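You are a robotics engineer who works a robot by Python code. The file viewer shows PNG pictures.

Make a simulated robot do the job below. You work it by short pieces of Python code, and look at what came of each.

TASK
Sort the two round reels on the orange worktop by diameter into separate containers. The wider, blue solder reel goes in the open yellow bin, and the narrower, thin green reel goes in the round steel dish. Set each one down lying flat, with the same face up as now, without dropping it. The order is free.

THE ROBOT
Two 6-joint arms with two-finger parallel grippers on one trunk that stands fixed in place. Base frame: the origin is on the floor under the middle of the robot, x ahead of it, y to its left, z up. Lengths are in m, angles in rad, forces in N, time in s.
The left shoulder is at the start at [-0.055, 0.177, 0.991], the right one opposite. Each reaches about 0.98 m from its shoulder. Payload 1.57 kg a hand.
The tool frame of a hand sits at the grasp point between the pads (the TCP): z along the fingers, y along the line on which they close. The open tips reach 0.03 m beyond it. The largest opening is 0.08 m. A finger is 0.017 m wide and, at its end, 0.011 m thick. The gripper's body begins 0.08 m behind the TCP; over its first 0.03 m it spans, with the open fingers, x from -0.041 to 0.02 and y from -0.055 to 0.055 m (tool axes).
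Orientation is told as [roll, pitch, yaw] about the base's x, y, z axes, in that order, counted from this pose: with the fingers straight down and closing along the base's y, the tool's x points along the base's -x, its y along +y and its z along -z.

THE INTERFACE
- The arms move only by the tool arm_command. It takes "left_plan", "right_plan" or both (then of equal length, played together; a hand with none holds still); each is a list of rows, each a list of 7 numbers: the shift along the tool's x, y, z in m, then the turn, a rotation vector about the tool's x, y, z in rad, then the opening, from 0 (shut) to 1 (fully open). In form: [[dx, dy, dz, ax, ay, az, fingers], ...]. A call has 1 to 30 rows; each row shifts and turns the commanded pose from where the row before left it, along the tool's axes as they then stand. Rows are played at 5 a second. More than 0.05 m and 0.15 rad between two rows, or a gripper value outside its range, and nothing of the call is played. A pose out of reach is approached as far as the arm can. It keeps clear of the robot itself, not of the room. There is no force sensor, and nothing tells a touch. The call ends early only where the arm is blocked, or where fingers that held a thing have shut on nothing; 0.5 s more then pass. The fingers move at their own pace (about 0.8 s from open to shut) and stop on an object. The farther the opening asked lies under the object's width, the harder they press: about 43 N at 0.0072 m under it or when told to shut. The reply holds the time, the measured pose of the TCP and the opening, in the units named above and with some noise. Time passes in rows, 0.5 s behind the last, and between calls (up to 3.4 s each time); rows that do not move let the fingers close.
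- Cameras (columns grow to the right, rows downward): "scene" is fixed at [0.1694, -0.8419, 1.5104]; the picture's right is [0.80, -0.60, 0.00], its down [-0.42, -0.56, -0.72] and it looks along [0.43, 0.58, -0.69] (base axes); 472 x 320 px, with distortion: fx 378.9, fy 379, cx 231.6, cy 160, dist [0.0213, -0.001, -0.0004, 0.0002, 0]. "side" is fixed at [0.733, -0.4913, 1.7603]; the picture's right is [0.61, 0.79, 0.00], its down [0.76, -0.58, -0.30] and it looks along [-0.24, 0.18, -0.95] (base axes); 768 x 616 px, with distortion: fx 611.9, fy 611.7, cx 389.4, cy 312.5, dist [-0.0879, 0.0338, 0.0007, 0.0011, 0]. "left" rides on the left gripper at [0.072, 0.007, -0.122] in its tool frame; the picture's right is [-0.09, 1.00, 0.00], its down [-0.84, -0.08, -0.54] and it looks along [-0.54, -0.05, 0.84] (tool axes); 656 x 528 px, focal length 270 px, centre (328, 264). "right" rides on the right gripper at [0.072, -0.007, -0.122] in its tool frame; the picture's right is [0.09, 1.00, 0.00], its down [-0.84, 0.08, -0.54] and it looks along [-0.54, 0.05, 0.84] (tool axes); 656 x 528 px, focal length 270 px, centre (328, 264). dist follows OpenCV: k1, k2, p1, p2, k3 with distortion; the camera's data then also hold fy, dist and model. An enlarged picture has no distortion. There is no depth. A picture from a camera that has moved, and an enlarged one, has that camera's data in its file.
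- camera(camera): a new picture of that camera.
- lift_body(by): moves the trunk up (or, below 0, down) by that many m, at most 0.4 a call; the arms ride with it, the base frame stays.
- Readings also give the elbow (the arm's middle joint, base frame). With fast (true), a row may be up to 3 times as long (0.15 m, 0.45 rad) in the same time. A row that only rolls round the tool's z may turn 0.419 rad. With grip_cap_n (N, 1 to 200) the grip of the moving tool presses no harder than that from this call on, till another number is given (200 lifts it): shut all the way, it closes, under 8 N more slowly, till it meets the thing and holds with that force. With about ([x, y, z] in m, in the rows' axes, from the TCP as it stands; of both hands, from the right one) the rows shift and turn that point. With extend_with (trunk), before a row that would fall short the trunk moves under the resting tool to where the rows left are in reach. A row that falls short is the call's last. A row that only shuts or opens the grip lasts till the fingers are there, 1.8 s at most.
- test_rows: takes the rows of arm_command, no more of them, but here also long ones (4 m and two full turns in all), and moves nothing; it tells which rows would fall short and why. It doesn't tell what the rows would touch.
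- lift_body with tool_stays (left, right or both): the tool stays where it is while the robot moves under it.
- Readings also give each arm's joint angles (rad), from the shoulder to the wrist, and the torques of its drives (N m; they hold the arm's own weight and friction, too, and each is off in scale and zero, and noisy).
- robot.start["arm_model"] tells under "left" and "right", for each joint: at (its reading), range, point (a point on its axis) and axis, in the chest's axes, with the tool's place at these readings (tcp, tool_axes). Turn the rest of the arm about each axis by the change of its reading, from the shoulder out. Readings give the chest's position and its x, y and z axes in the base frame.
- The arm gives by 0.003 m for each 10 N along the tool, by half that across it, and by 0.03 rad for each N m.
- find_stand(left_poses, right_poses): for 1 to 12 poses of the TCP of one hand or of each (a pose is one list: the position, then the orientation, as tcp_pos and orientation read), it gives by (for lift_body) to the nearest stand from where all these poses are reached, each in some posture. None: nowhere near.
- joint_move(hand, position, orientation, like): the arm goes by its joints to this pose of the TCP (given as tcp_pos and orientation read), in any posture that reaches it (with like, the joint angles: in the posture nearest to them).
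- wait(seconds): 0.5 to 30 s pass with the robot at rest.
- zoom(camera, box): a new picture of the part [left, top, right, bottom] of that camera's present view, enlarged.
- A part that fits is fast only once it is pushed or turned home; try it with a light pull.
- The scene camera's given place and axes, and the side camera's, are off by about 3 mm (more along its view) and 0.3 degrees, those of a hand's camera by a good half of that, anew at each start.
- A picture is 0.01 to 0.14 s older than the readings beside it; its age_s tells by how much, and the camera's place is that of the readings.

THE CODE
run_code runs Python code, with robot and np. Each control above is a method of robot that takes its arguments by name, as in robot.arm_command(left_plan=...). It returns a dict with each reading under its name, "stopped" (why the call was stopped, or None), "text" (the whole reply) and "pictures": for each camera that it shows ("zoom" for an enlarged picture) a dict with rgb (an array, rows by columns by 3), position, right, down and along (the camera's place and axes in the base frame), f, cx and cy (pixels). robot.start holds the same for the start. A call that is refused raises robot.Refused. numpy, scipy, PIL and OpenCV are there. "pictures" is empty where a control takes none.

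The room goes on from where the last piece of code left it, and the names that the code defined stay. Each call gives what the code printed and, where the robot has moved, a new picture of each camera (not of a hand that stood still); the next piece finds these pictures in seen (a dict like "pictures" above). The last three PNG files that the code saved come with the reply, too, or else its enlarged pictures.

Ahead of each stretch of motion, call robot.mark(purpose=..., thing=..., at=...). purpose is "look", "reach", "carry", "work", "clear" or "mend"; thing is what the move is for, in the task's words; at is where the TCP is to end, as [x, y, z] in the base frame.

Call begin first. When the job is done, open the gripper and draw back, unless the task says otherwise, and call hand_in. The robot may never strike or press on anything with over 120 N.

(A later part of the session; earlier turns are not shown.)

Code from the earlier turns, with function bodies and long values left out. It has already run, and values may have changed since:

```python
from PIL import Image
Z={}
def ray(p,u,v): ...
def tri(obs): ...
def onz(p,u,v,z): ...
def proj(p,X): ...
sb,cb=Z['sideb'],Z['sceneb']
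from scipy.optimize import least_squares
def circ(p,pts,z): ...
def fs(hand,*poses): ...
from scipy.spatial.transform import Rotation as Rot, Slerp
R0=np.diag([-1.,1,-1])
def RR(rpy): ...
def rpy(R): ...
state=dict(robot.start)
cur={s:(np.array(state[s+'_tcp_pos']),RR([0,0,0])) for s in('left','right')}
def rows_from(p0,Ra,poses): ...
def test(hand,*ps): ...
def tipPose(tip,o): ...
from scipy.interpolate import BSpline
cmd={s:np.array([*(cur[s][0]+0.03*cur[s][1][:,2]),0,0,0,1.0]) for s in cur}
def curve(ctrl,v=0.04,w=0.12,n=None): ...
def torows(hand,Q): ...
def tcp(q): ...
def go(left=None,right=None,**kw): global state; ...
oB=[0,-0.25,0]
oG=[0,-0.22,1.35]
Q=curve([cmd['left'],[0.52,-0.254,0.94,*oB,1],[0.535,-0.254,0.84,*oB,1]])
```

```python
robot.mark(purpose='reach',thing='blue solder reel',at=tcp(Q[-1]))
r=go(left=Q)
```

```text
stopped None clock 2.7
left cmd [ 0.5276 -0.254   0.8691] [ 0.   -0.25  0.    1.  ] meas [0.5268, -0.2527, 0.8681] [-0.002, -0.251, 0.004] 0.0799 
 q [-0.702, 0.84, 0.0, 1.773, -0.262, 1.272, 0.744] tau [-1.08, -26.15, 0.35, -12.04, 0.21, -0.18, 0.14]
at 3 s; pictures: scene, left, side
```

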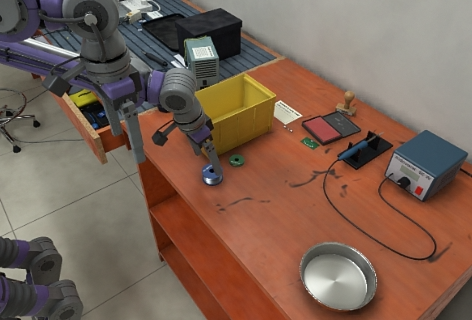

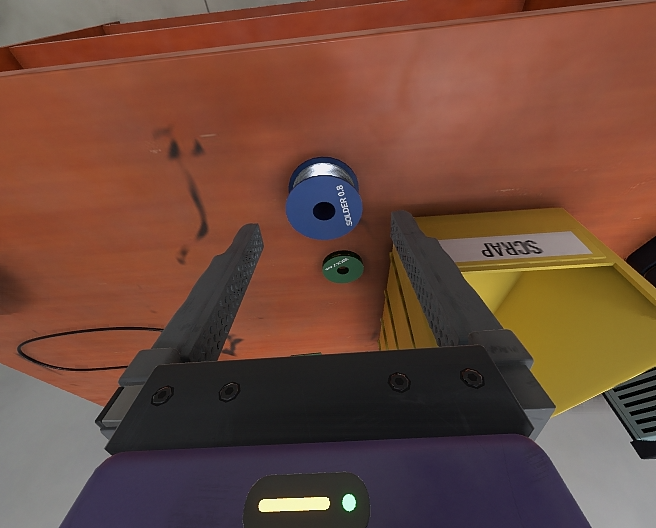

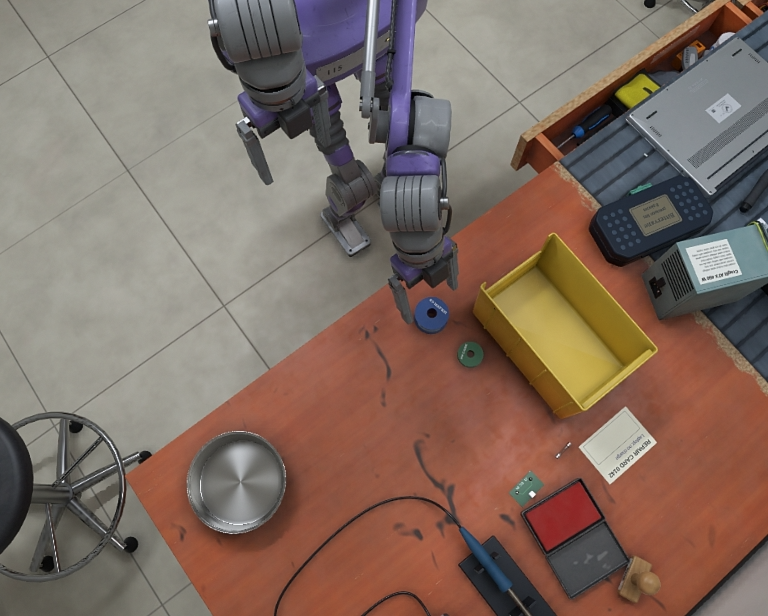

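```python
Z['l2']=robot.zoom(camera='left',box=[230,140,430,300])['pictures']['zoom']
Z['s2']=robot.zoom(camera='side',box=[380,250,508,375])['pictures']['zoom']
Z['c2']=robot.zoom(camera='scene',box=[175,130,255,195])['pictures']['zoom']
for c in ['l2','s2','c2']:
    Image.fromarray(Z[c]['rgb']).save(f'z_{c}.png')
print(state['chest position'])
```

```text
[-0.0847, 0.0, 0.9948]
at 3 s; pictures: z_l2.png, z_s2.png, z_c2.png
```

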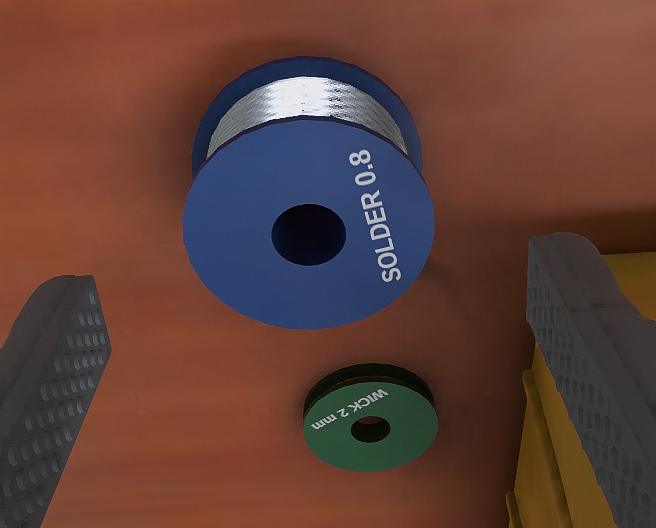

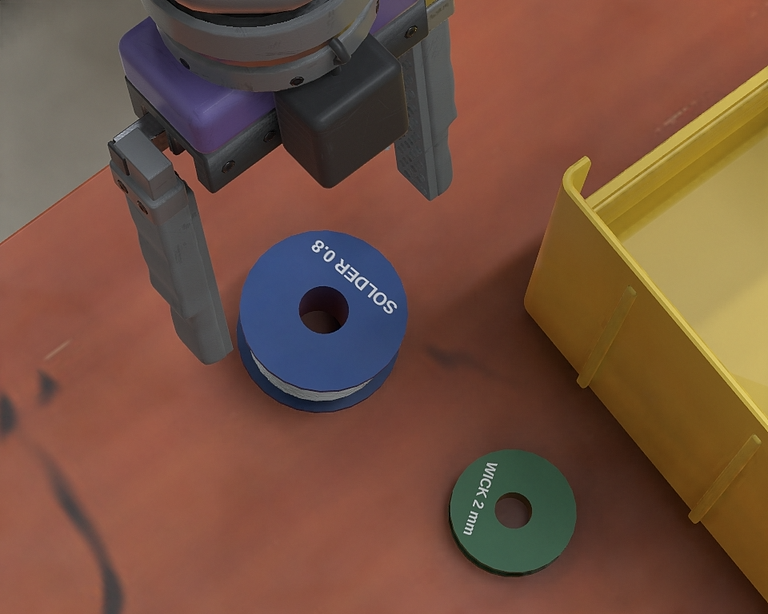

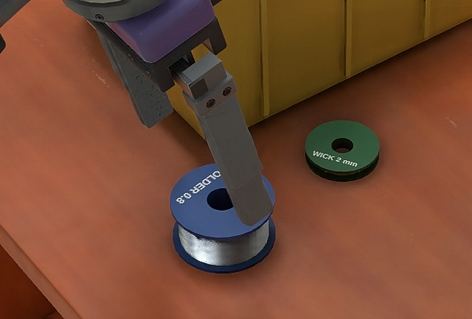

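```python
print('blue',tri([(Z['l2'],309,234.5),(Z['left'],270.5,201)]),tri([(Z['l2'],309,234.5),(Z['side'],265,229)]),tri([(Z['l2'],309,234.5),(Z['side'],265,229),(Z['scene'],168,189),(Z['right'],324,222),(Z['left'],270.5,201)]))
print('green',tri([(Z['l2'],370,429),(Z['side'],471,447)]),tri([(Z['l2'],370,429),(Z['side'],471,447),(Z['scene'],298,131),(Z['right'],313.5,383)]))
for z in (0.804,0.806,0.808,0.81): print(z,circ(Z['l2'],[(309,120),(435,218),(309,329),(182.5,220)],z),circ(Z['l2'],[(370,381.5),(438,423),(370,472),(303,427)],z-0.02))
R=RR(state['left_orientation']);p=np.array(state['left_tcp_pos'])
for sy in(-1,1):
    for sx in(-1,1):
        X=p+R@np.array([sx*0.007,sy*0.04,0.03]);print(sx,sy,X,proj(Z['l2'],X),proj(Z['s2'],X),proj(Z['c2'],X))
```

```text
blue (array([ 0.5443, -0.2562,  0.8059]), [0.0, 0.0]) (array([ 0.54  , -0.2556,  0.812 ]), [0.0003, 0.0003]) (array([ 0.5417, -0.2553,  0.8073]), [0.0015, 0.0027, 0.0031, 0.0024, 0.0021])
green (array([ 0.6285, -0.2448,  0.7908]), [0.0008, 0.0008]) (array([ 0.6297, -0.2445,  0.7877]), [0.0017, 0.0018, 0.0033, 0.0025])
0.804 (array([ 0.5459, -0.2563,  0.0283]), np.float64(3.531927733413723e-05)) (array([ 0.6361, -0.2454,  0.0213]), np.float64(0.00011413027425843589))
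0.806 (array([ 0.5444, -0.2562,  0.0279]), np.float64(3.488881699088148e-05)) (array([ 0.6338, -0.2454,  0.0211]), np.float64(0.00011289040198383601))
0.808 (array([ 0.543 , -0.2561,  0.0276]), np.float64(3.445835665154967e-05)) (array([ 0.6315, -0.2454,  0.0209]), np.float64(0.0001116505297136007))
0.81 (array([ 0.5415, -0.256 ,  0.0273]), np.float64(3.402789631022293e-05)) (array([ 0.6292, -0.2454,  0.0206]), np.float64(0.00011041065744323356))
-1 -1 [ 0.5412 -0.2927  0.8409] [123.4242 344.2179] [240.9134 353.0054] [257.4859 190.3684]
1 -1 [ 0.5276 -0.2928  0.8374] [107.4818 278.4006] [214.2403 324.2392] [235.7927 206.6982]
-1 1 [ 0.5409 -0.2127  0.8407] [536.9514 310.3036] [433.3397 208.4161] [169.8549 105.0017]
1 1 [ 0.5273 -0.2128  0.8372] [540.0204 241.2833] [405.7899 181.0472] [148.8711 120.2667]
at 3 s; pictures: none, as the robot has not moved
```

```python
gB=[0.5465,-0.2547,0.7855,*oB,1]
Q=curve([cmd['left'],gB],v=0.018)
robot.mark(purpose='reach',thing='blue solder reel',at=tcp(gB))
Q=np.vstack([Q,[*gB[:6],0]])
r=go(left=Q,grip_cap_n=25)
Z['l3']=robot.zoom(camera='left',box=[230,170,430,330])['pictures']['zoom']
Z['c3']=robot.zoom(camera='scene',box=[175,130,255,195])['pictures']['zoom']
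for c in ['l3','c3']:
    Image.fromarray(Z[c]['rgb']).save(f'z_{c}.png')
```

```text
stopped None clock 5.5
left cmd [ 0.5391 -0.2547  0.8146] [ 0.   -0.25  0.    0.  ] meas [0.5374, -0.2537, 0.8129] [-0.002, -0.251, 0.004] 0.0549 
 q [-0.682, 0.939, 0.0, 1.857, -0.257, 1.267, 0.726] tau [-1.39, -26.87, 0.48, -11.61, 0.19, -0.18, 0.16]
at 6 s; pictures: scene, left, side, z_l3.png, z_c3.png
```

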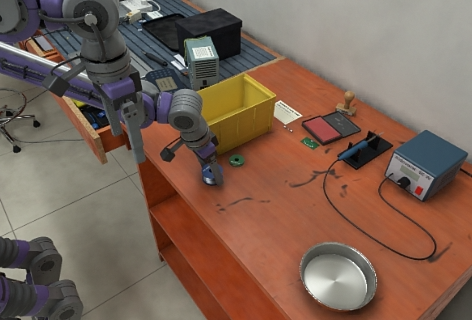

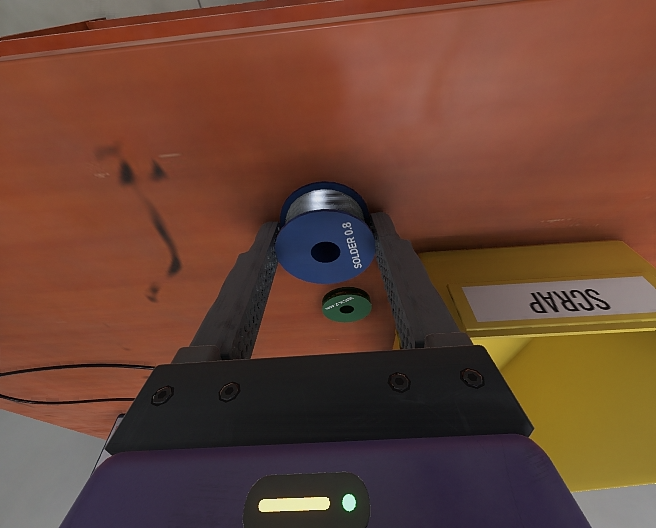

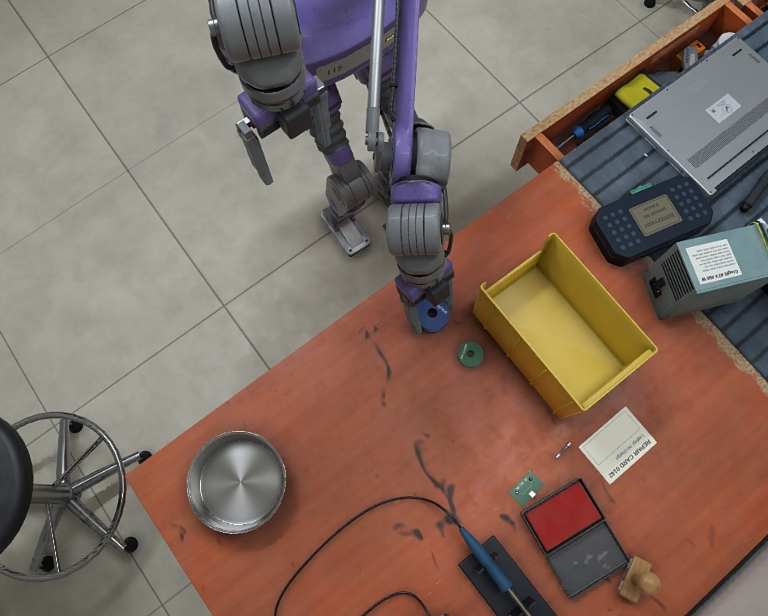

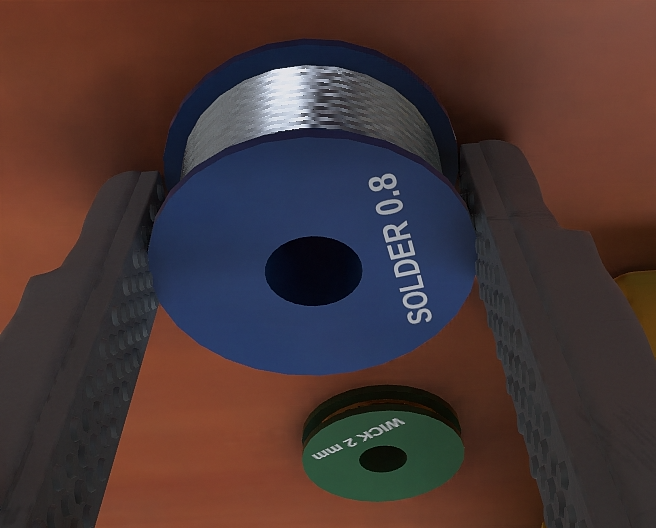

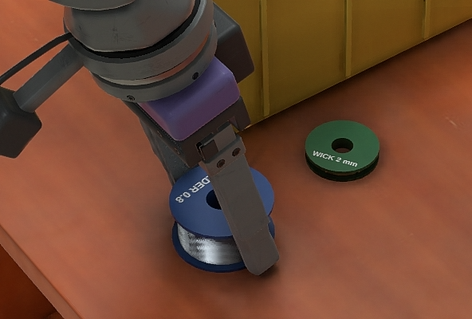

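```python
graspB=dict(state)
Q=curve([cmd['left'],[0.520,-0.254,0.94,*oB,0],[0.58,-0.135,0.96,*oB,0],[0.668,-0.123,0.95,*oB,0],[0.672,-0.123,0.86,*oB,0]])
# clearance of the reel to the bin's right wall
for q in Q:
    c=q[:2]-[0.004,0];d=np.hypot(max(0,0.572-c[0]),c[1]+0.196)-0.04
    print(q[:3],round(d,3),round(q[2]-0.006-0.902,3))
t=robot.test_rows(left_plan=torows('left',Q))['text'];print(t)
if t.startswith('every'):
    robot.mark(purpose='carry',thing='blue solder reel',at=tcp(Q[-1]))
    r=go(left=Q)
    Z['l4']=robot.zoom(camera='left',box=[230,170,430,330])['pictures']['zoom']
    Z['s4']=robot.zoom(camera='side',box=[450,220,690,430])['pictures']['zoom']
    Z['c4']=robot.zoom(camera='scene',box=[160,50,300,170])['pictures']['zoom']
    for c in ['l4','s4','c4']:
        Image.fromarray(Z[c]['rgb']).save(f'z_{c}.png')
```

```text
[ 0.5459 -0.2547  0.7888] 0.026 -0.119
[ 0.544  -0.2545  0.8007] 0.027 -0.107
[ 0.5403 -0.2534  0.825 ] 0.028 -0.083
[ 0.5362 -0.2499  0.8591] 0.027 -0.049
[ 0.5341 -0.2421  0.8954] 0.022 -0.013
[ 0.5366 -0.2265  0.9289] 0.01 0.021
[ 0.5481 -0.1984  0.9492] -0.012 0.041
[ 0.5669 -0.1667  0.9542] -0.009 0.046
[ 0.5933 -0.1408  0.9566] 0.015 0.049
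[ 0.6279 -0.1285  0.9544] 0.028 0.046
[ 0.6562 -0.1247  0.9322] 0.031 0.024
[ 0.6675 -0.1234  0.8997] 0.033 -0.008
[ 0.671  -0.123   0.8753] 0.033 -0.033
[ 0.6718 -0.123   0.8634] 0.033 -0.045
[ 0.672 -0.123  0.86 ] 0.033 -0.048
every row is in reach
stopped None clock 8.8
left cmd [ 0.6646 -0.123   0.8891] [ 0.   -0.25  0.    0.  ] meas [0.6642, -0.122, 0.8885] [-0.002, -0.25, 0.004] 0.0549 
 q [-0.435, 1.018, 0.0, 1.492, -0.173, 1.215, 0.469] tau [-0.56, -28.57, 0.58, -12.29, 0.22, -0.15, 0.1]
at 9 s; pictures: scene, left, side, z_l4.png, z_s4.png, z_c4.png
```

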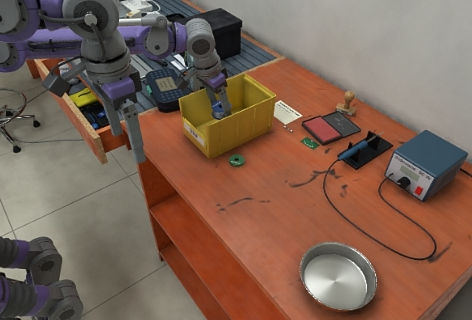

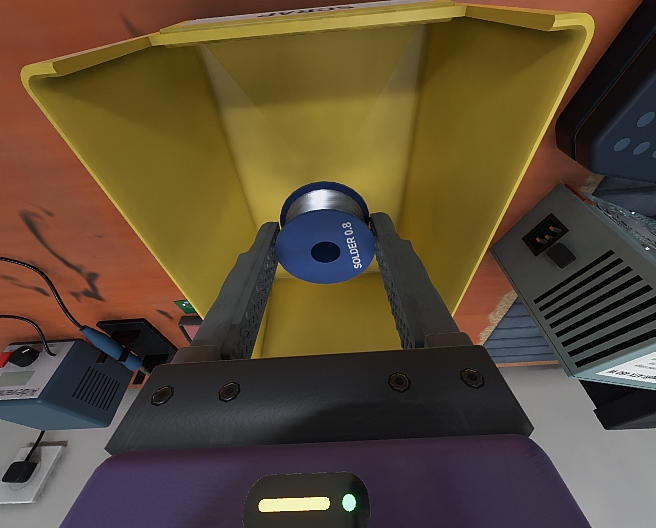

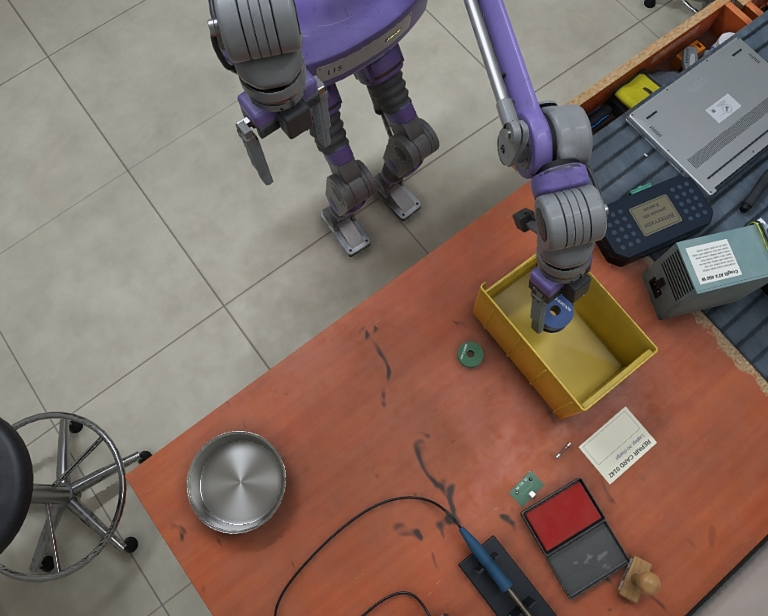

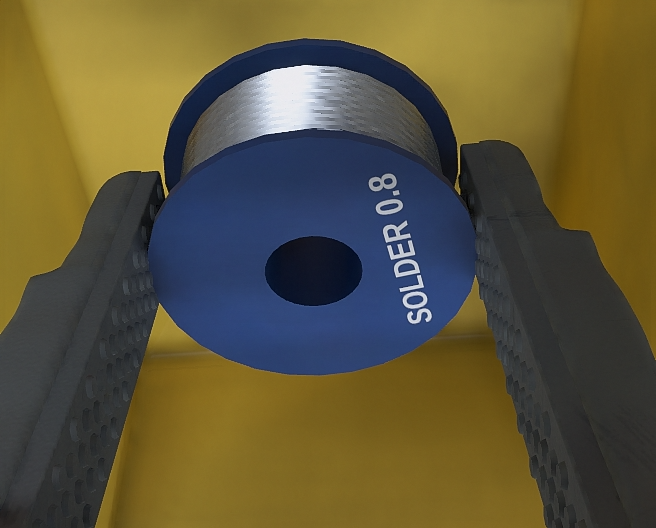

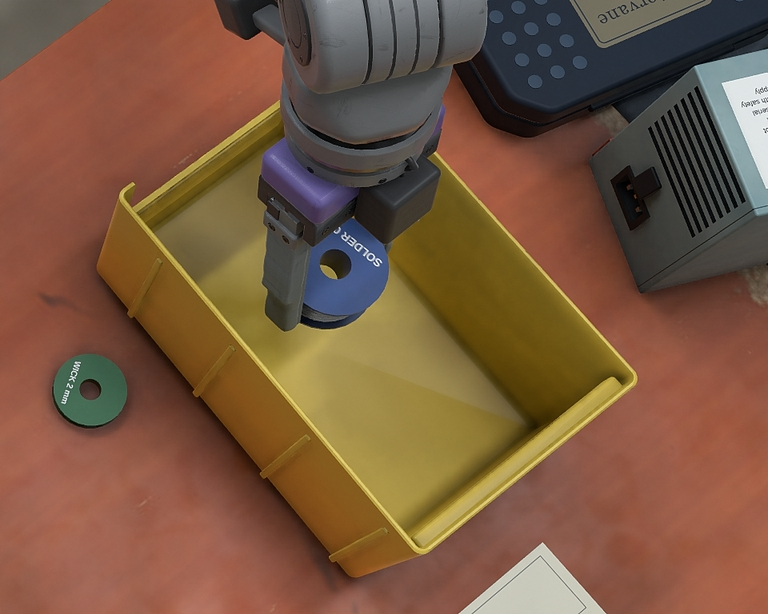

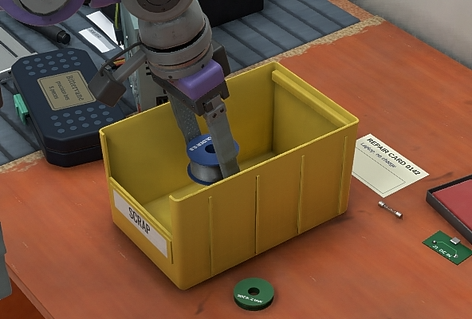

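```python
L=seen['left']
for uv in[(40,100),(200,315),(577,60),(458,300)]: print(onz(L,*uv,0.902))
print('floor near left',tri([(L,426,25),(sb,280,136)]))
print('floor far left',tri([(Z['leftb'],447,343),(sb,535,426),(cb,276,135)]))
print('floor far right',tri([(Z['leftb'],254,354),(Z['l4'],143,356)]))
for z in(0.78,0.783,0.786,0.79):
    print(z,onz(L,200,46,z),onz(L,426,25,z),onz(Z['l4'],200,352,z),onz(Z['l4'],470,336,z),onz(sb,280,136,z),onz(sb,535,426,z))
print('outer',onz(sb,97,268,0.78),onz(sb,354,577,0.78),onz(sb,230,428,0.78),'top',onz(sb,480,203,0.902),onz(sb,477,206,0.902),onz(sb,270,380,0.902),onz(sb,273,377,0.902),onz(sb,530,469,0.902))
print('green from left views',tri([(Z['l2'],370,429),(Z['l3'],383,458.5),(Z['side'],471,447)]))
```

```text
[ 0.5811 -0.1954  0.902 ]
[ 0.6929 -0.1988  0.902 ]
[ 0.5851 -0.0479  0.902 ]
[ 0.6951 -0.0501  0.902 ]
floor near left (array([ 0.5839, -0.0668,  0.8187]), [0.0014, 0.0014])
floor far left (array([ 0.8   , -0.0601,  0.7859]), [0.0022, 0.0034, 0.0034])
floor far right (array([ 0.8027, -0.1957,  0.7829]), [0.0006, 0.0006])
0.78 [ 0.5871 -0.1896  0.78  ] [ 0.5894 -0.0544  0.78  ] [ 0.8061 -0.1751  0.78  ] [ 0.8081 -0.0769  0.78  ] [ 0.5772 -0.0507  0.78  ] [ 0.7989 -0.0542  0.78  ]
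0.783 [ 0.5868 -0.1885  0.783 ] [ 0.589  -0.0552  0.783 ] [ 0.8026 -0.1742  0.783 ] [ 0.8046 -0.0775  0.783 ] [ 0.5777 -0.052   0.783 ] [ 0.7987 -0.0555  0.783 ]
0.786 [ 0.5865 -0.1874  0.786 ] [ 0.5887 -0.0561  0.786 ] [ 0.7991 -0.1733  0.786 ] [ 0.8011 -0.078   0.786 ] [ 0.5781 -0.0534  0.786 ] [ 0.7985 -0.0568  0.786 ]
0.79 [ 0.586 -0.186  0.79 ] [ 0.5882 -0.0572  0.79  ] [ 0.7945 -0.1722  0.79  ] [ 0.7964 -0.0787  0.79  ] [ 0.5788 -0.0552  0.79  ] [ 0.7983 -0.0586  0.79  ]
outer [ 0.5738 -0.1913  0.78  ] [ 0.7992 -0.194   0.78  ] [ 0.6935 -0.1927  0.78  ] top [ 0.688  -0.0482  0.902 ] [ 0.6883 -0.0506  0.902 ] [ 0.6922 -0.1977  0.902 ] [ 0.692  -0.1954  0.902 ] [ 0.8049 -0.1258  0.902 ]
green from left views (array([ 0.6285, -0.2448,  0.7907]), [0.0008, 0.0001, 0.0007])
at 9 s; pictures: none, as the robot has not moved
```

```python
pB=[0.672,-0.1235,0.7868,*oB,0]
Q=curve([cmd['left'],pB],v=0.016)
robot.mark(purpose='carry',thing='blue solder reel',at=tcp(pB))
r=go(left=Q)
Z['l5']=robot.zoom(camera='left',box=[230,170,430,330])['pictures']['zoom']
Z['s5']=robot.zoom(camera='side',box=[480,260,608,375])['pictures']['zoom']
for c in ['l5','s5']:
    Image.fromarray(Z[c]['rgb']).save(f'z_{c}.png')
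```

```text
stopped None clock 10.5
left cmd [ 0.6646 -0.1235  0.8159] [ 0.   -0.25  0.    0.  ] meas [0.6637, -0.1228, 0.8169] [-0.002, -0.251, 0.004] 0.0549 
 q [-0.429, 1.073, 0.0, 1.665, -0.171, 1.213, 0.464] tau [-0.28, -25.99, 0.09, -10.52, 0.48, 0.26, 0.1]
at 11 s; pictures: scene, left, side, z_l5.png, z_s5.png
```

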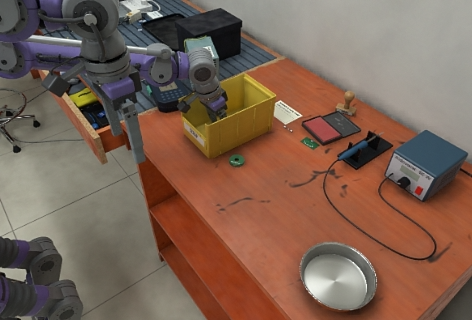

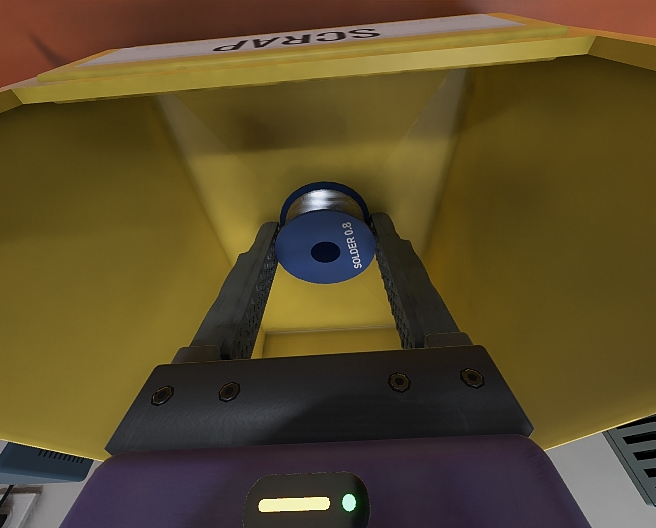

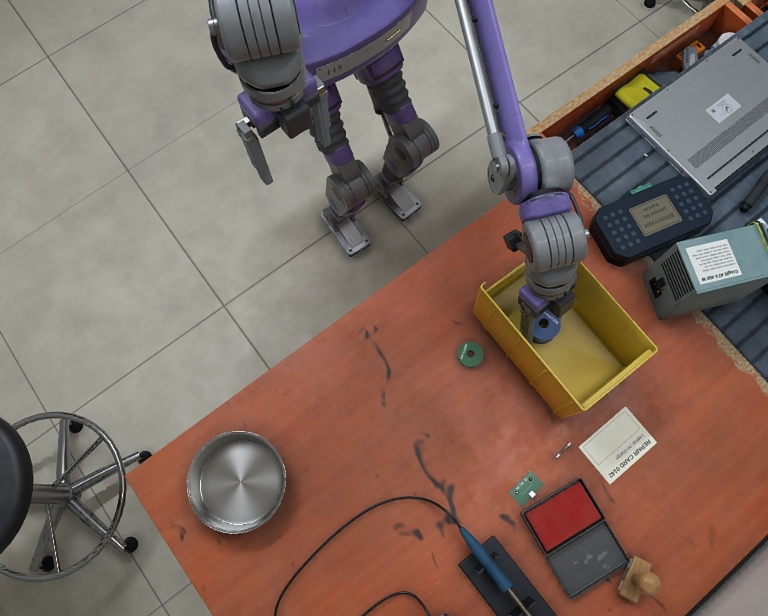

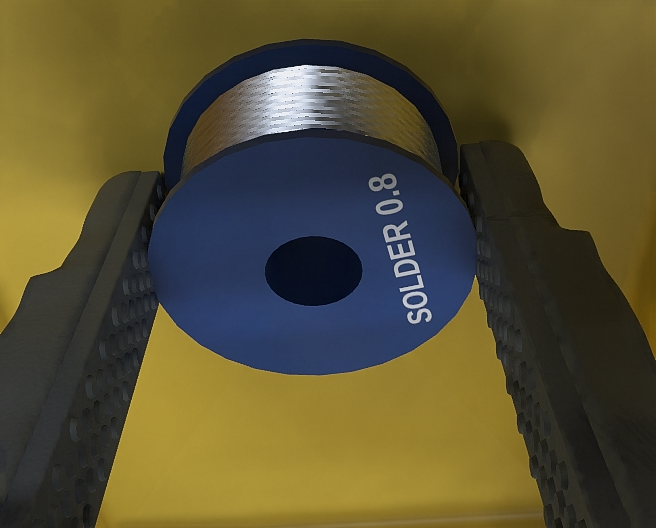

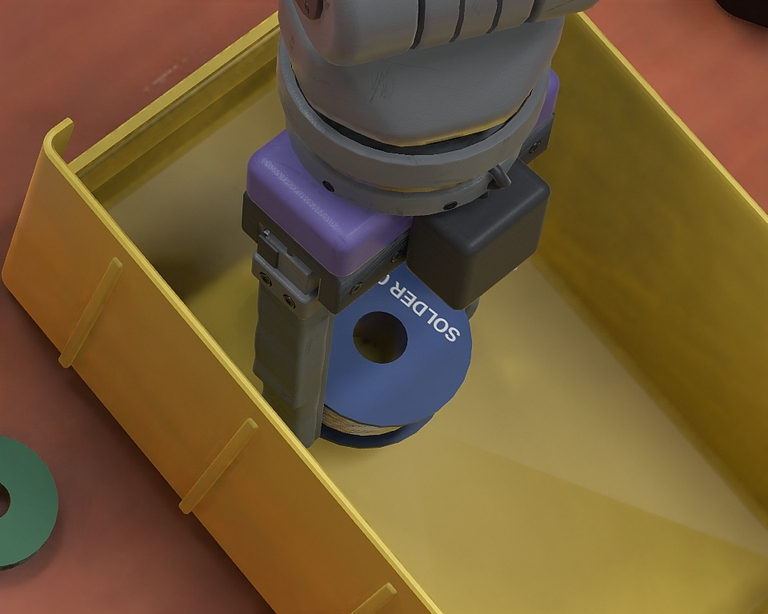

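```python
a=[*pB[:6],0.9]
Q=np.vstack([a,curve([a,[0.660,-0.1235,0.97,*oB,0.9],[0.60,-0.10,1.01,*oB,1],[0.46,0.02,1.06,0,-0.1,0,1]])])
t=robot.test_rows(left_plan=torows('left',Q))['text'];print(t)
if t.startswith('every'):
    robot.mark(purpose='clear',thing='blue solder reel',at=tcp(Q[-1]))
    r=go(left=Q)
    Z['s6']=robot.zoom(camera='side',box=[450,220,690,430])['pictures']['zoom']
    Image.fromarray(Z['s6']['rgb']).save('z_s6.png')
```

```text
every row is in reach
stopped None clock 14.6
left cmd [0.457  0.02   1.0899] [ 0.  -0.1  0.   1. ] meas [0.4563, 0.0219, 1.0891] [-0.003, -0.103, -0.001] 0.0796 
 q [-0.34, 0.148, 0.0, 1.429, -0.082, 1.339, 0.349] tau [0.71, -15.86, 0.65, -11.88, 0.19, 0.03, 0.1]
at 15 s; pictures: scene, left, side, z_s6.png
```

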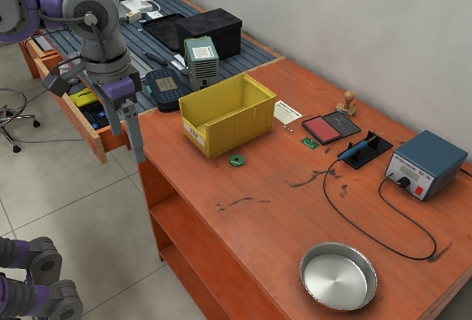

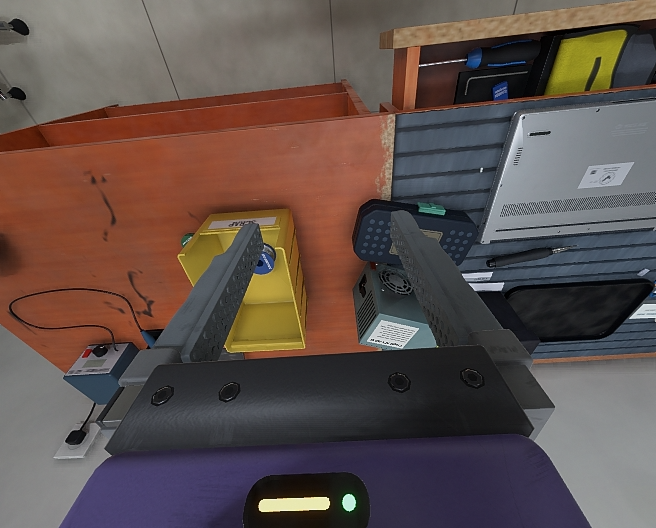

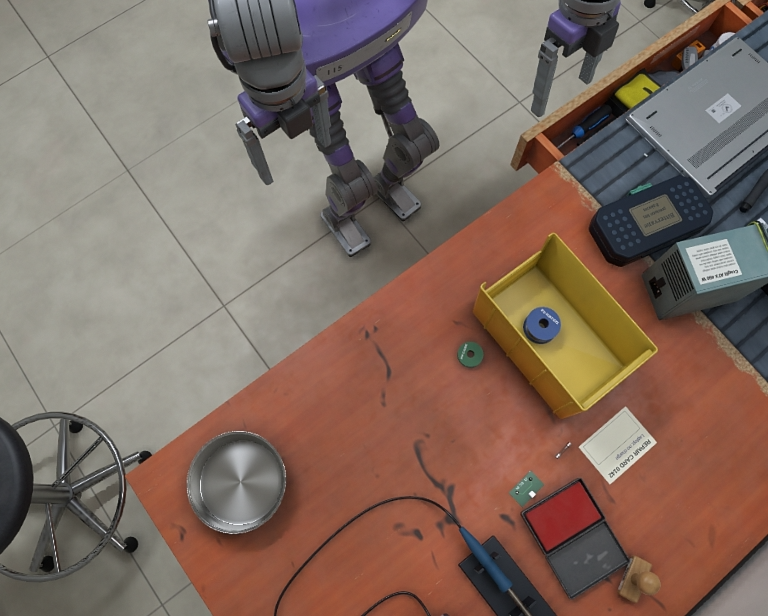

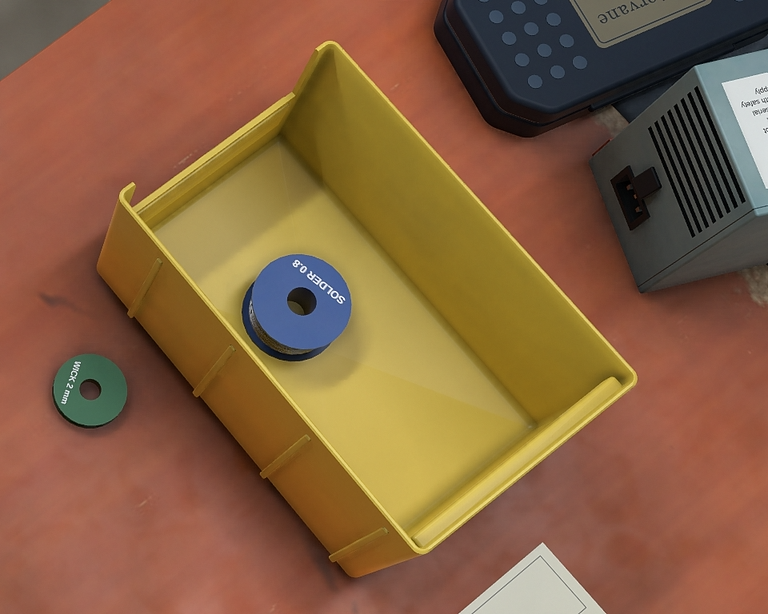

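```python
oG=[0,-0.2,1.2]
Q=curve([cmd['right'],[0.61,-0.30,0.98,*oG,0.78],[0.627,-0.254,0.835,*oG,0.78]],w=0.135)
print(Q)
t=robot.test_rows(right_plan=torows('right',Q))['text'];print(t)
t2=test('right',tipPose([0.627,-0.254,0.835],oG),tipPose([0.631,-0.243,0.783],oG),tipPose([0.62,-0.28,0.87],oG),tipPose([0.56,-0.648,0.87],[0,-0.2,-0.4]),tipPose([0.56,-0.648,0.795],[0,-0.2,-0.4]));print(t2)
if t.startswith('every') and t2.startswith('every'):
    robot.mark(purpose='reach',thing='thin green reel',at=tcp(Q[-1]))
    r=go(right=Q)
    Z['r7']=robot.zoom(camera='right',box=[230,140,430,300])['pictures']['zoom']
    Z['s7']=robot.zoom(camera='side',box=[405,300,533,415])['pictures']['zoom']
    Z['c7']=robot.zoom(camera='scene',box=[200,120,280,180])['pictures']['zoom']
    for c in ['r7','s7','c7']:
        Image.fromarray(Z[c]['rgb']).save(f'z_{c}.png')
```

```text
[[ 0.3246 -0.3255  1.061   0.     -0.0018  0.0106  0.9981]
 [ 0.3333 -0.3247  1.0585  0.     -0.0078  0.0467  0.9914]
 [ 0.3514 -0.323   1.053   0.     -0.0203  0.1219  0.9776]
 [ 0.3778 -0.3203  1.0445  0.     -0.0385  0.2312  0.9576]
 [ 0.4075 -0.3169  1.0338  0.     -0.0591  0.3543  0.935 ]
 [ 0.4376 -0.3132  1.0219  0.     -0.0796  0.4779  0.9124]
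 [ 0.4679 -0.3088  1.0082  0.     -0.1002  0.6015  0.8897]
 [ 0.4984 -0.3038  0.9924  0.     -0.1208  0.7251  0.8671]
 [ 0.5291 -0.2979  0.9735  0.     -0.1414  0.8481  0.8445]
 [ 0.5582 -0.2909  0.9515  0.     -0.1604  0.9624  0.8236]
 [ 0.5842 -0.2829  0.9262  0.     -0.1769  1.0615  0.8054]
 [ 0.6054 -0.2738  0.8974  0.     -0.1897  1.1384  0.7913]
 [ 0.619  -0.2648  0.869   0.     -0.1971  1.1826  0.7832]
 [ 0.6249 -0.2582  0.8482  0.     -0.1996  1.1975  0.7805]
 [ 0.6266 -0.255   0.838   0.     -0.2     1.1999  0.78  ]
 [ 0.627  -0.254   0.835   0.     -0.2     1.2     0.78  ]]
every row is in reach
every row is in reach
stopped None clock 18.1
right cmd [ 0.6248 -0.2596  0.8644] [ 0.   -0.2   1.2   0.78] meas [0.6268, -0.2605, 0.8642] [-0.005, -0.196, 1.2] 0.0633 
 q [0.188, 0.794, 0.0, 1.752, 0.223, 1.395, -1.421] tau [0.79, -25.4, 0.2, -10.12, 0.09, -0.04, 0.04]
at 18 s; pictures: scene, right, side, z_r7.png, z_s7.png, z_c7.png
```

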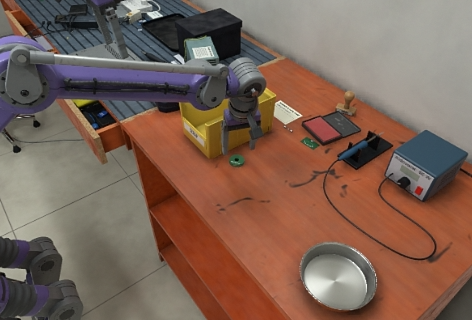

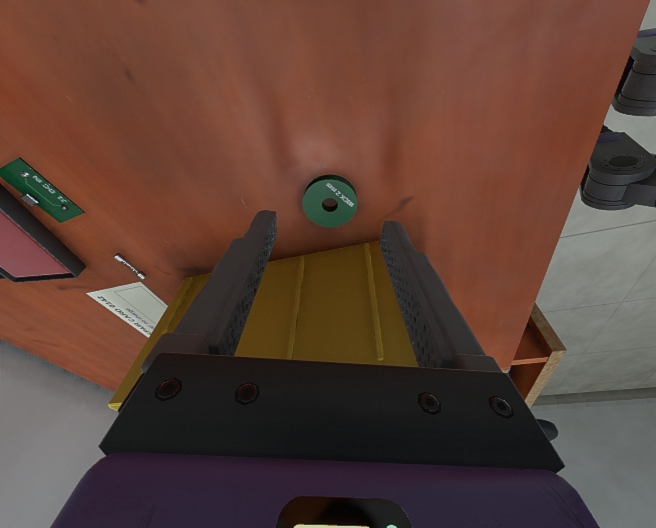

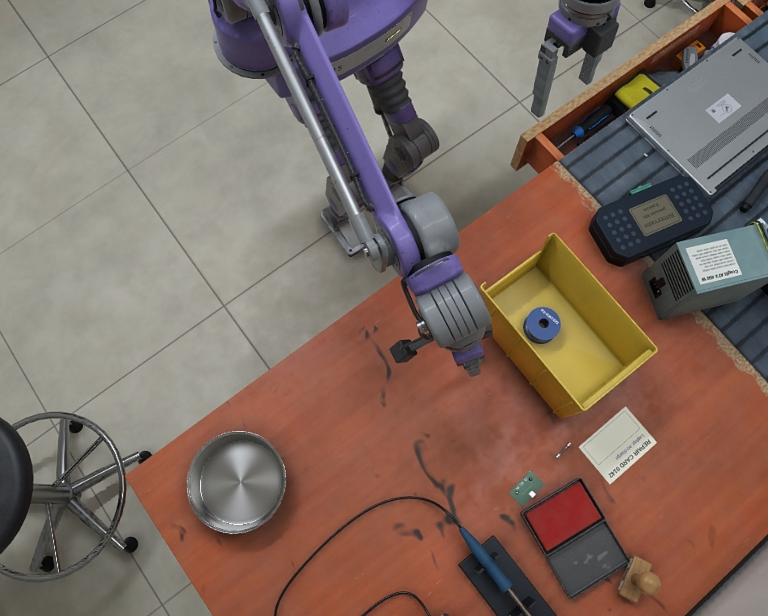

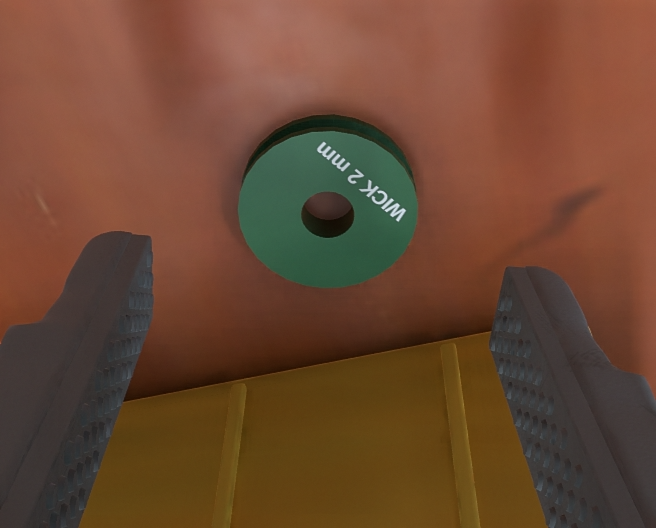

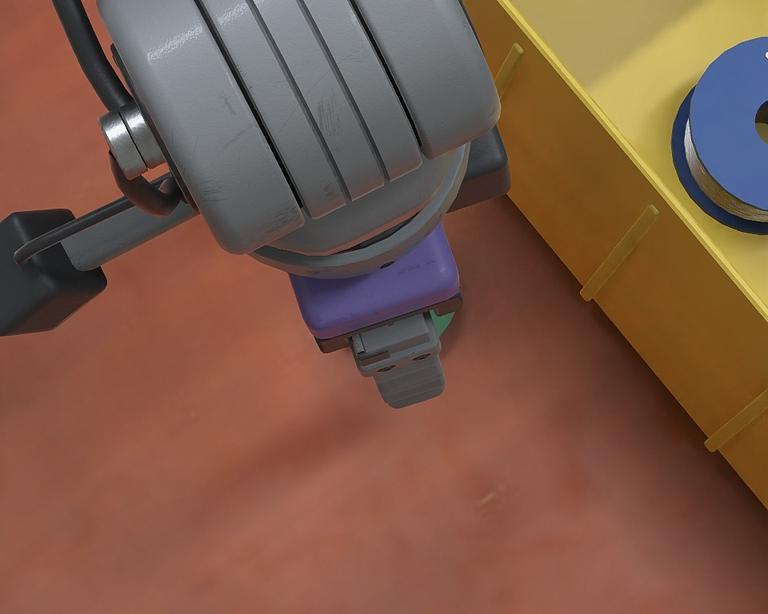

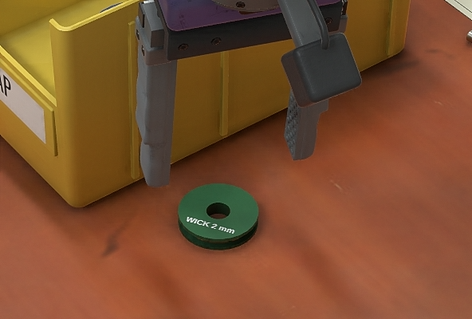

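```python
print(tri([(Z['r7'],328,214.5),(Z['right'],313.5,383)]),tri([(Z['r7'],328,214.5),(Z['l3'],383,458.5)]),tri([(Z['r7'],328,214.5),(Z['l3'],383,458.5),(Z['l2'],370,429),(Z['side'],471,447),(Z['right'],313.5,383)]))
for z in(0.785,0.787,0.789,0.791): print(z,circ(Z['r7'],[(328,131),(417.5,212),(328,288.5),(238.5,211)],z),onz(Z['r7'],330,114.5,z-0.008),onz(Z['r7'],329,131,z))
R=RR(state['right_orientation']);p=np.array(state['right_tcp_pos'])
for sy in(-1,1):
    for sx in(-1,1):
        X=p+R@np.array([sx*0.0077,sy*0.0633/2,0.03]);print(sx,sy,X,proj(Z['r7'],X),proj(Z['s7'],X),proj(Z['c7'],X))
for z in(0.805,0.807,0.809):print(z,circ(Z['l3'],[(313,136.5),(477,250),(313,375),(149,255)],z))
```

```text
(array([ 0.6319, -0.2423,  0.784 ]), [0.0012, 0.0012]) (array([ 0.6308, -0.2453,  0.7885]), [0.0008, 0.0008]) (array([ 0.6293, -0.2445,  0.7893]), [0.0022, 0.0007, 0.0011, 0.0012, 0.0024])
0.785 (array([ 0.6312, -0.244 ,  0.0212]), np.float64(8.390231168838025e-05)) [ 0.625  -0.2643  0.777 ] [ 0.6251 -0.2644  0.785 ]
0.787 (array([ 0.6308, -0.2451,  0.021 ]), np.float64(8.298132002032554e-05)) [ 0.6247 -0.2653  0.779 ] [ 0.6248 -0.2654  0.787 ]
0.789 (array([ 0.6304, -0.2463,  0.0208]), np.float64(8.206032836696048e-05)) [ 0.6244 -0.2662  0.781 ] [ 0.6245 -0.2663  0.789 ]
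0.791 (array([ 0.6301, -0.2475,  0.0205]), np.float64(8.113933668871948e-05)) [ 0.6242 -0.2671  0.783 ] [ 0.6242 -0.2673  0.791 ]
-1 -1 [ 0.6613 -0.2596  0.8364] [148.9473 328.4062] [441.2674 368.2948] [282.7405 126.8561]
1 -1 [ 0.6558 -0.2736  0.8334] [147.7483 253.0405] [390.4959 384.9085] [291.5604 150.6655]
-1 1 [ 0.6023 -0.2366  0.8361] [477.2447 354.6776] [371.664  166.5149] [161.3893 149.7321]
1 1 [ 0.5968 -0.2507  0.8331] [492.8211 282.1361] [321.984  183.1421] [169.291 174.019]
0.805 (array([ 0.5464, -0.2551,  0.0286]), np.float64(0.00017709957178285024))
0.807 (array([ 0.5445, -0.2549,  0.0281]), np.float64(0.00017388250478315645))
0.809 (array([ 0.5425, -0.2548,  0.0276]), np.float64(0.00017066543772690373))
at 18 s; pictures: none, as the robot has not moved
```

```python
Z['rf']=robot.zoom(camera='right',box=[255,195,415,260])['pictures']['zoom']
Image.fromarray(Z['rf']['rgb']).save('z_rf.png')
S0=robot.start['pictures']
obs=[('blue','side',Z['side'],265,229),('blue','scene',Z['scene'],168,189),('blue','right',Z['right'],324,222),('blue','left',Z['left'],270.5,201),('blue','left',Z['l2'],309,235),
('green','side',Z['side'],471,447),('green','scene',Z['scene'],298,131),('green','right',Z['right'],313.5,383),('green','left',Z['l2'],370,429),('green','left',Z['l3'],383,459),('green','right',Z['r7'],328,215),
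('dish','side',Z['sided'],403.5,299.5),('dish','scene',Z['scened'],217,176),('dish','right',Z['rightd'],351,249),
('blue2','side',Z['s4'],335,264),('blue2','left',Z['l4'],313.5,272),
('blue3','side',Z['s5'],380,337),('blue3','left',Z['l5'],313.5,272),
('blue1','scene',Z['c3'],223,199.5),('blue1','left',Z['l3'],313.5,272),
('stain','side',Z['sided'],114,573),('stain','right',Z['rightd'],52,230)]
obs=[o for o in obs if o[0]!='blue1']
pl=(np.array([0.5268,-0.2527,0.8681]),RR([-0.002,-0.251,0.004]),0.0799);pr=(p.copy(),R.copy(),0.0633)
tips=[('left',Z['l2'],pl,1,-1,94,276),('left',Z['l2'],pl,-1,-1,111,348),('left',Z['l2'],pl,1,1,529,238),('left',Z['l2'],pl,-1,1,527,313),
('side',Z['s2'],pl,-1,-1,233,349),('side',Z['s2'],pl,-1,1,431,200),('scene',Z['c2'],pl,1,1,148,127),('scene',Z['c2'],pl,-1,1,172,112),
('right',Z['r7'],pr,1,-1,151,236),('right',Z['r7'],pr,-1,-1,154,312),('right',Z['r7'],pr,1,1,505,267),('right',Z['r7'],pr,-1,1,489,340),('scene',Z['c7'],pr,1,-1,294,159),('scene',Z['c7'],pr,-1,-1,284,134)]
p0={s:(np.array(robot.start[s+'_tcp_pos']),RR(robot.start[s+'_orientation'])) for s in('left','right')}
scr=[('left',0,-1,162,396),('left',1,-1,229,391),('left',1,1,399,382),('left',0,1,472,378),('right',0,-1,168,389),('right',1,-1,246,393),('right',1,1,429,403),('right',0,1,501,406)]
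cams=['side','scene','left','right']
def adj(pic,e):
    M=np.array([pic['right'],pic['down'],pic['along']]).T;M2=M@Rot.from_rotvec(e[3:]).as_matrix()
    q=dict(pic);q['position']=pic['position']+M@e[:3];q['right'],q['down'],q['along']=M2.T;return q
def BA():
    names=sorted({o[0] for o in obs})
    X0=np.concatenate([tri([o[2:] for o in obs if o[0]==n])[0] for n in names])
    def res(x):
        E={c:x[6*i:6*i+6] for i,c in enumerate(cams)};g=x[24:30];X=x[30:].reshape(-1,3);r=[]
        for c in cams:
            k=1 if c in('side','scene') else 0.55
            r+=list(E[c]/(k*np.array([.003,.003,.005,.005,.005,.005])))
        def add(c,pic,P,u,v,s=1.5,m=0.0004):
            d=np.linalg.norm(P-pic['position']);r.extend((proj(adj(pic,E[c]),P)-[u,v])/np.hypot(s,pic['f']*(m/d+(0.0007 if c in('left','right') else 0))))
        for n,c,pic,u,v in obs: add(c,pic,X[names.index(n)],u,v,4 if n=='stain' else 1.2,0.0003 if c in('left','right') else 0)
        for c,pic,(pp,Rr,w),sx,sy,u,v in tips: add(c,pic,pp+Rr@np.array([sx*g[0],sy*(w/2+g[1]),0.03]),u,v,2)
        for c,i,sy,u,v in scr: add(c,S0[c],p0[c][0]+p0[c][1]@np.array([g[2],sy*g[4+i],g[3]]),u,v,1)
        r+=[(g[2]-0.019)/0.002,g[1]/0.0005]
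        return np.array(r)
    s=least_squares(res,np.r_[np.zeros(24),0.008,0,0.02,-0.088,0.035,0.02,X0],x_scale=0.001)
    sd=np.sqrt(np.diag(np.linalg.inv(s.jac.T@s.jac)))
    print('rms',np.sqrt(np.mean(s.fun**2)),'g',s.x[24:30])
    for i,n in enumerate(names): print(n,s.x[30+3*i:33+3*i],sd[30+3*i:33+3*i])
    return {c:s.x[6*i:6*i+6] for i,c in enumerate(cams)}
E=BA();print(E)
for z in(0.786,0.788,0.79): print(z,circ(adj(Z['r7'],E['right']),[(328,131),(417.5,212),(328,288.5),(238.5,211)],z)[0],circ(adj(Z['side'],E['side']),[(471,381),(540,447),(471,514),(402.5,447)],z)[0])
```

```text
rms 0.7890740559283558 g [ 0.0077  0.0005  0.014  -0.086   0.0369  0.0202]
blue [ 0.5432 -0.2545  0.8082] [0.0004 0.0004 0.0007]
blue2 [ 0.669  -0.1214  0.8834] [0.0008 0.0005 0.001 ]
blue3 [ 0.6683 -0.1222  0.8125] [0.0006 0.0004 0.0009]
dish [ 0.5736 -0.6544  0.7937] [0.001  0.001  0.0017]
green [ 0.6323 -0.2434  0.7888] [0.0004 0.0004 0.0006]
stain [ 0.5854 -0.7756  0.7812] [0.0016 0.0019 0.0029]
{'side': array([ 0.0009,  0.0004, -0.0006, -0.0026,  0.0015, -0.0016]), 'scene': array([ 0.0001, -0.0011, -0.0009,  0.0032, -0.0008, -0.0016]), 'left': array([ 0.0012,  0.0015, -0.0025,  0.0037,  0.0017,  0.0002]), 'right': array([-0.0003,  0.001 ,  0.0028, -0.0043, -0.0028, -0.0017])}
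0.786 [ 0.6328 -0.242   0.021 ] [ 0.632  -0.2425  0.0211]
0.788 [ 0.6324 -0.2431  0.0208] [ 0.6322 -0.2431  0.021 ]
0.79 [ 0.632  -0.2443  0.0206] [ 0.6325 -0.2436  0.021 ]
at 18 s; pictures: z_rf.png
```

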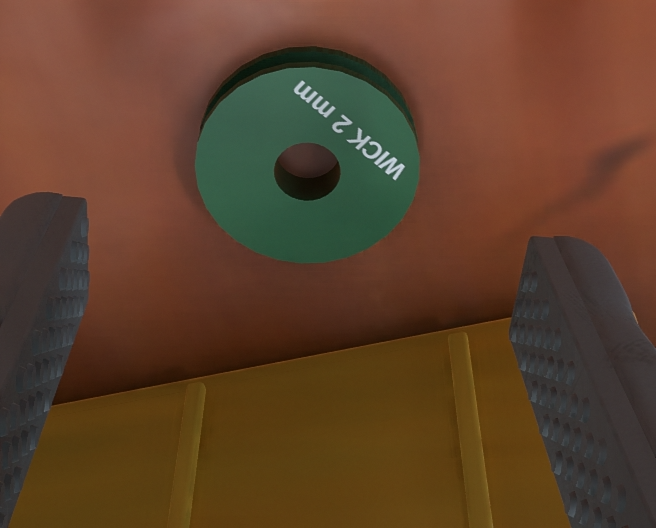

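```python
gG=[0.6312,-0.2413,0.7833,*oG,0.78]
Q=np.vstack([curve([cmd['right'],gG],v=0.014),gG,[*gG[:6],0]])
robot.mark(purpose='reach',thing='thin green reel',at=tcp(gG))
r=go(right=Q,grip_cap_n=16)
graspG=dict(state)
Z['r8']=robot.zoom(camera='right',box=[240,160,420,305])['pictures']['zoom']
Z['c8']=robot.zoom(camera='scene',box=[200,120,280,180])['pictures']['zoom']
for c in ['r8','c8']:
    Image.fromarray(Z[c]['rgb']).save(f'z_{c}.png')
```

```text
stopped None clock 21.9
right cmd [ 0.629  -0.2469  0.8127] [ 0.  -0.2  1.2  0. ] meas [0.6304, -0.2485, 0.8116] [-0.005, -0.196, 1.2] 0.0411 
 q [0.168, 0.869, 0.0, 1.855, 0.218, 1.389, -1.4] tau [0.88, -25.84, 0.34, -9.63, 0.11, 0.01, 0.01]
at 22 s; pictures: scene, right, side, z_r8.png, z_c8.png
```

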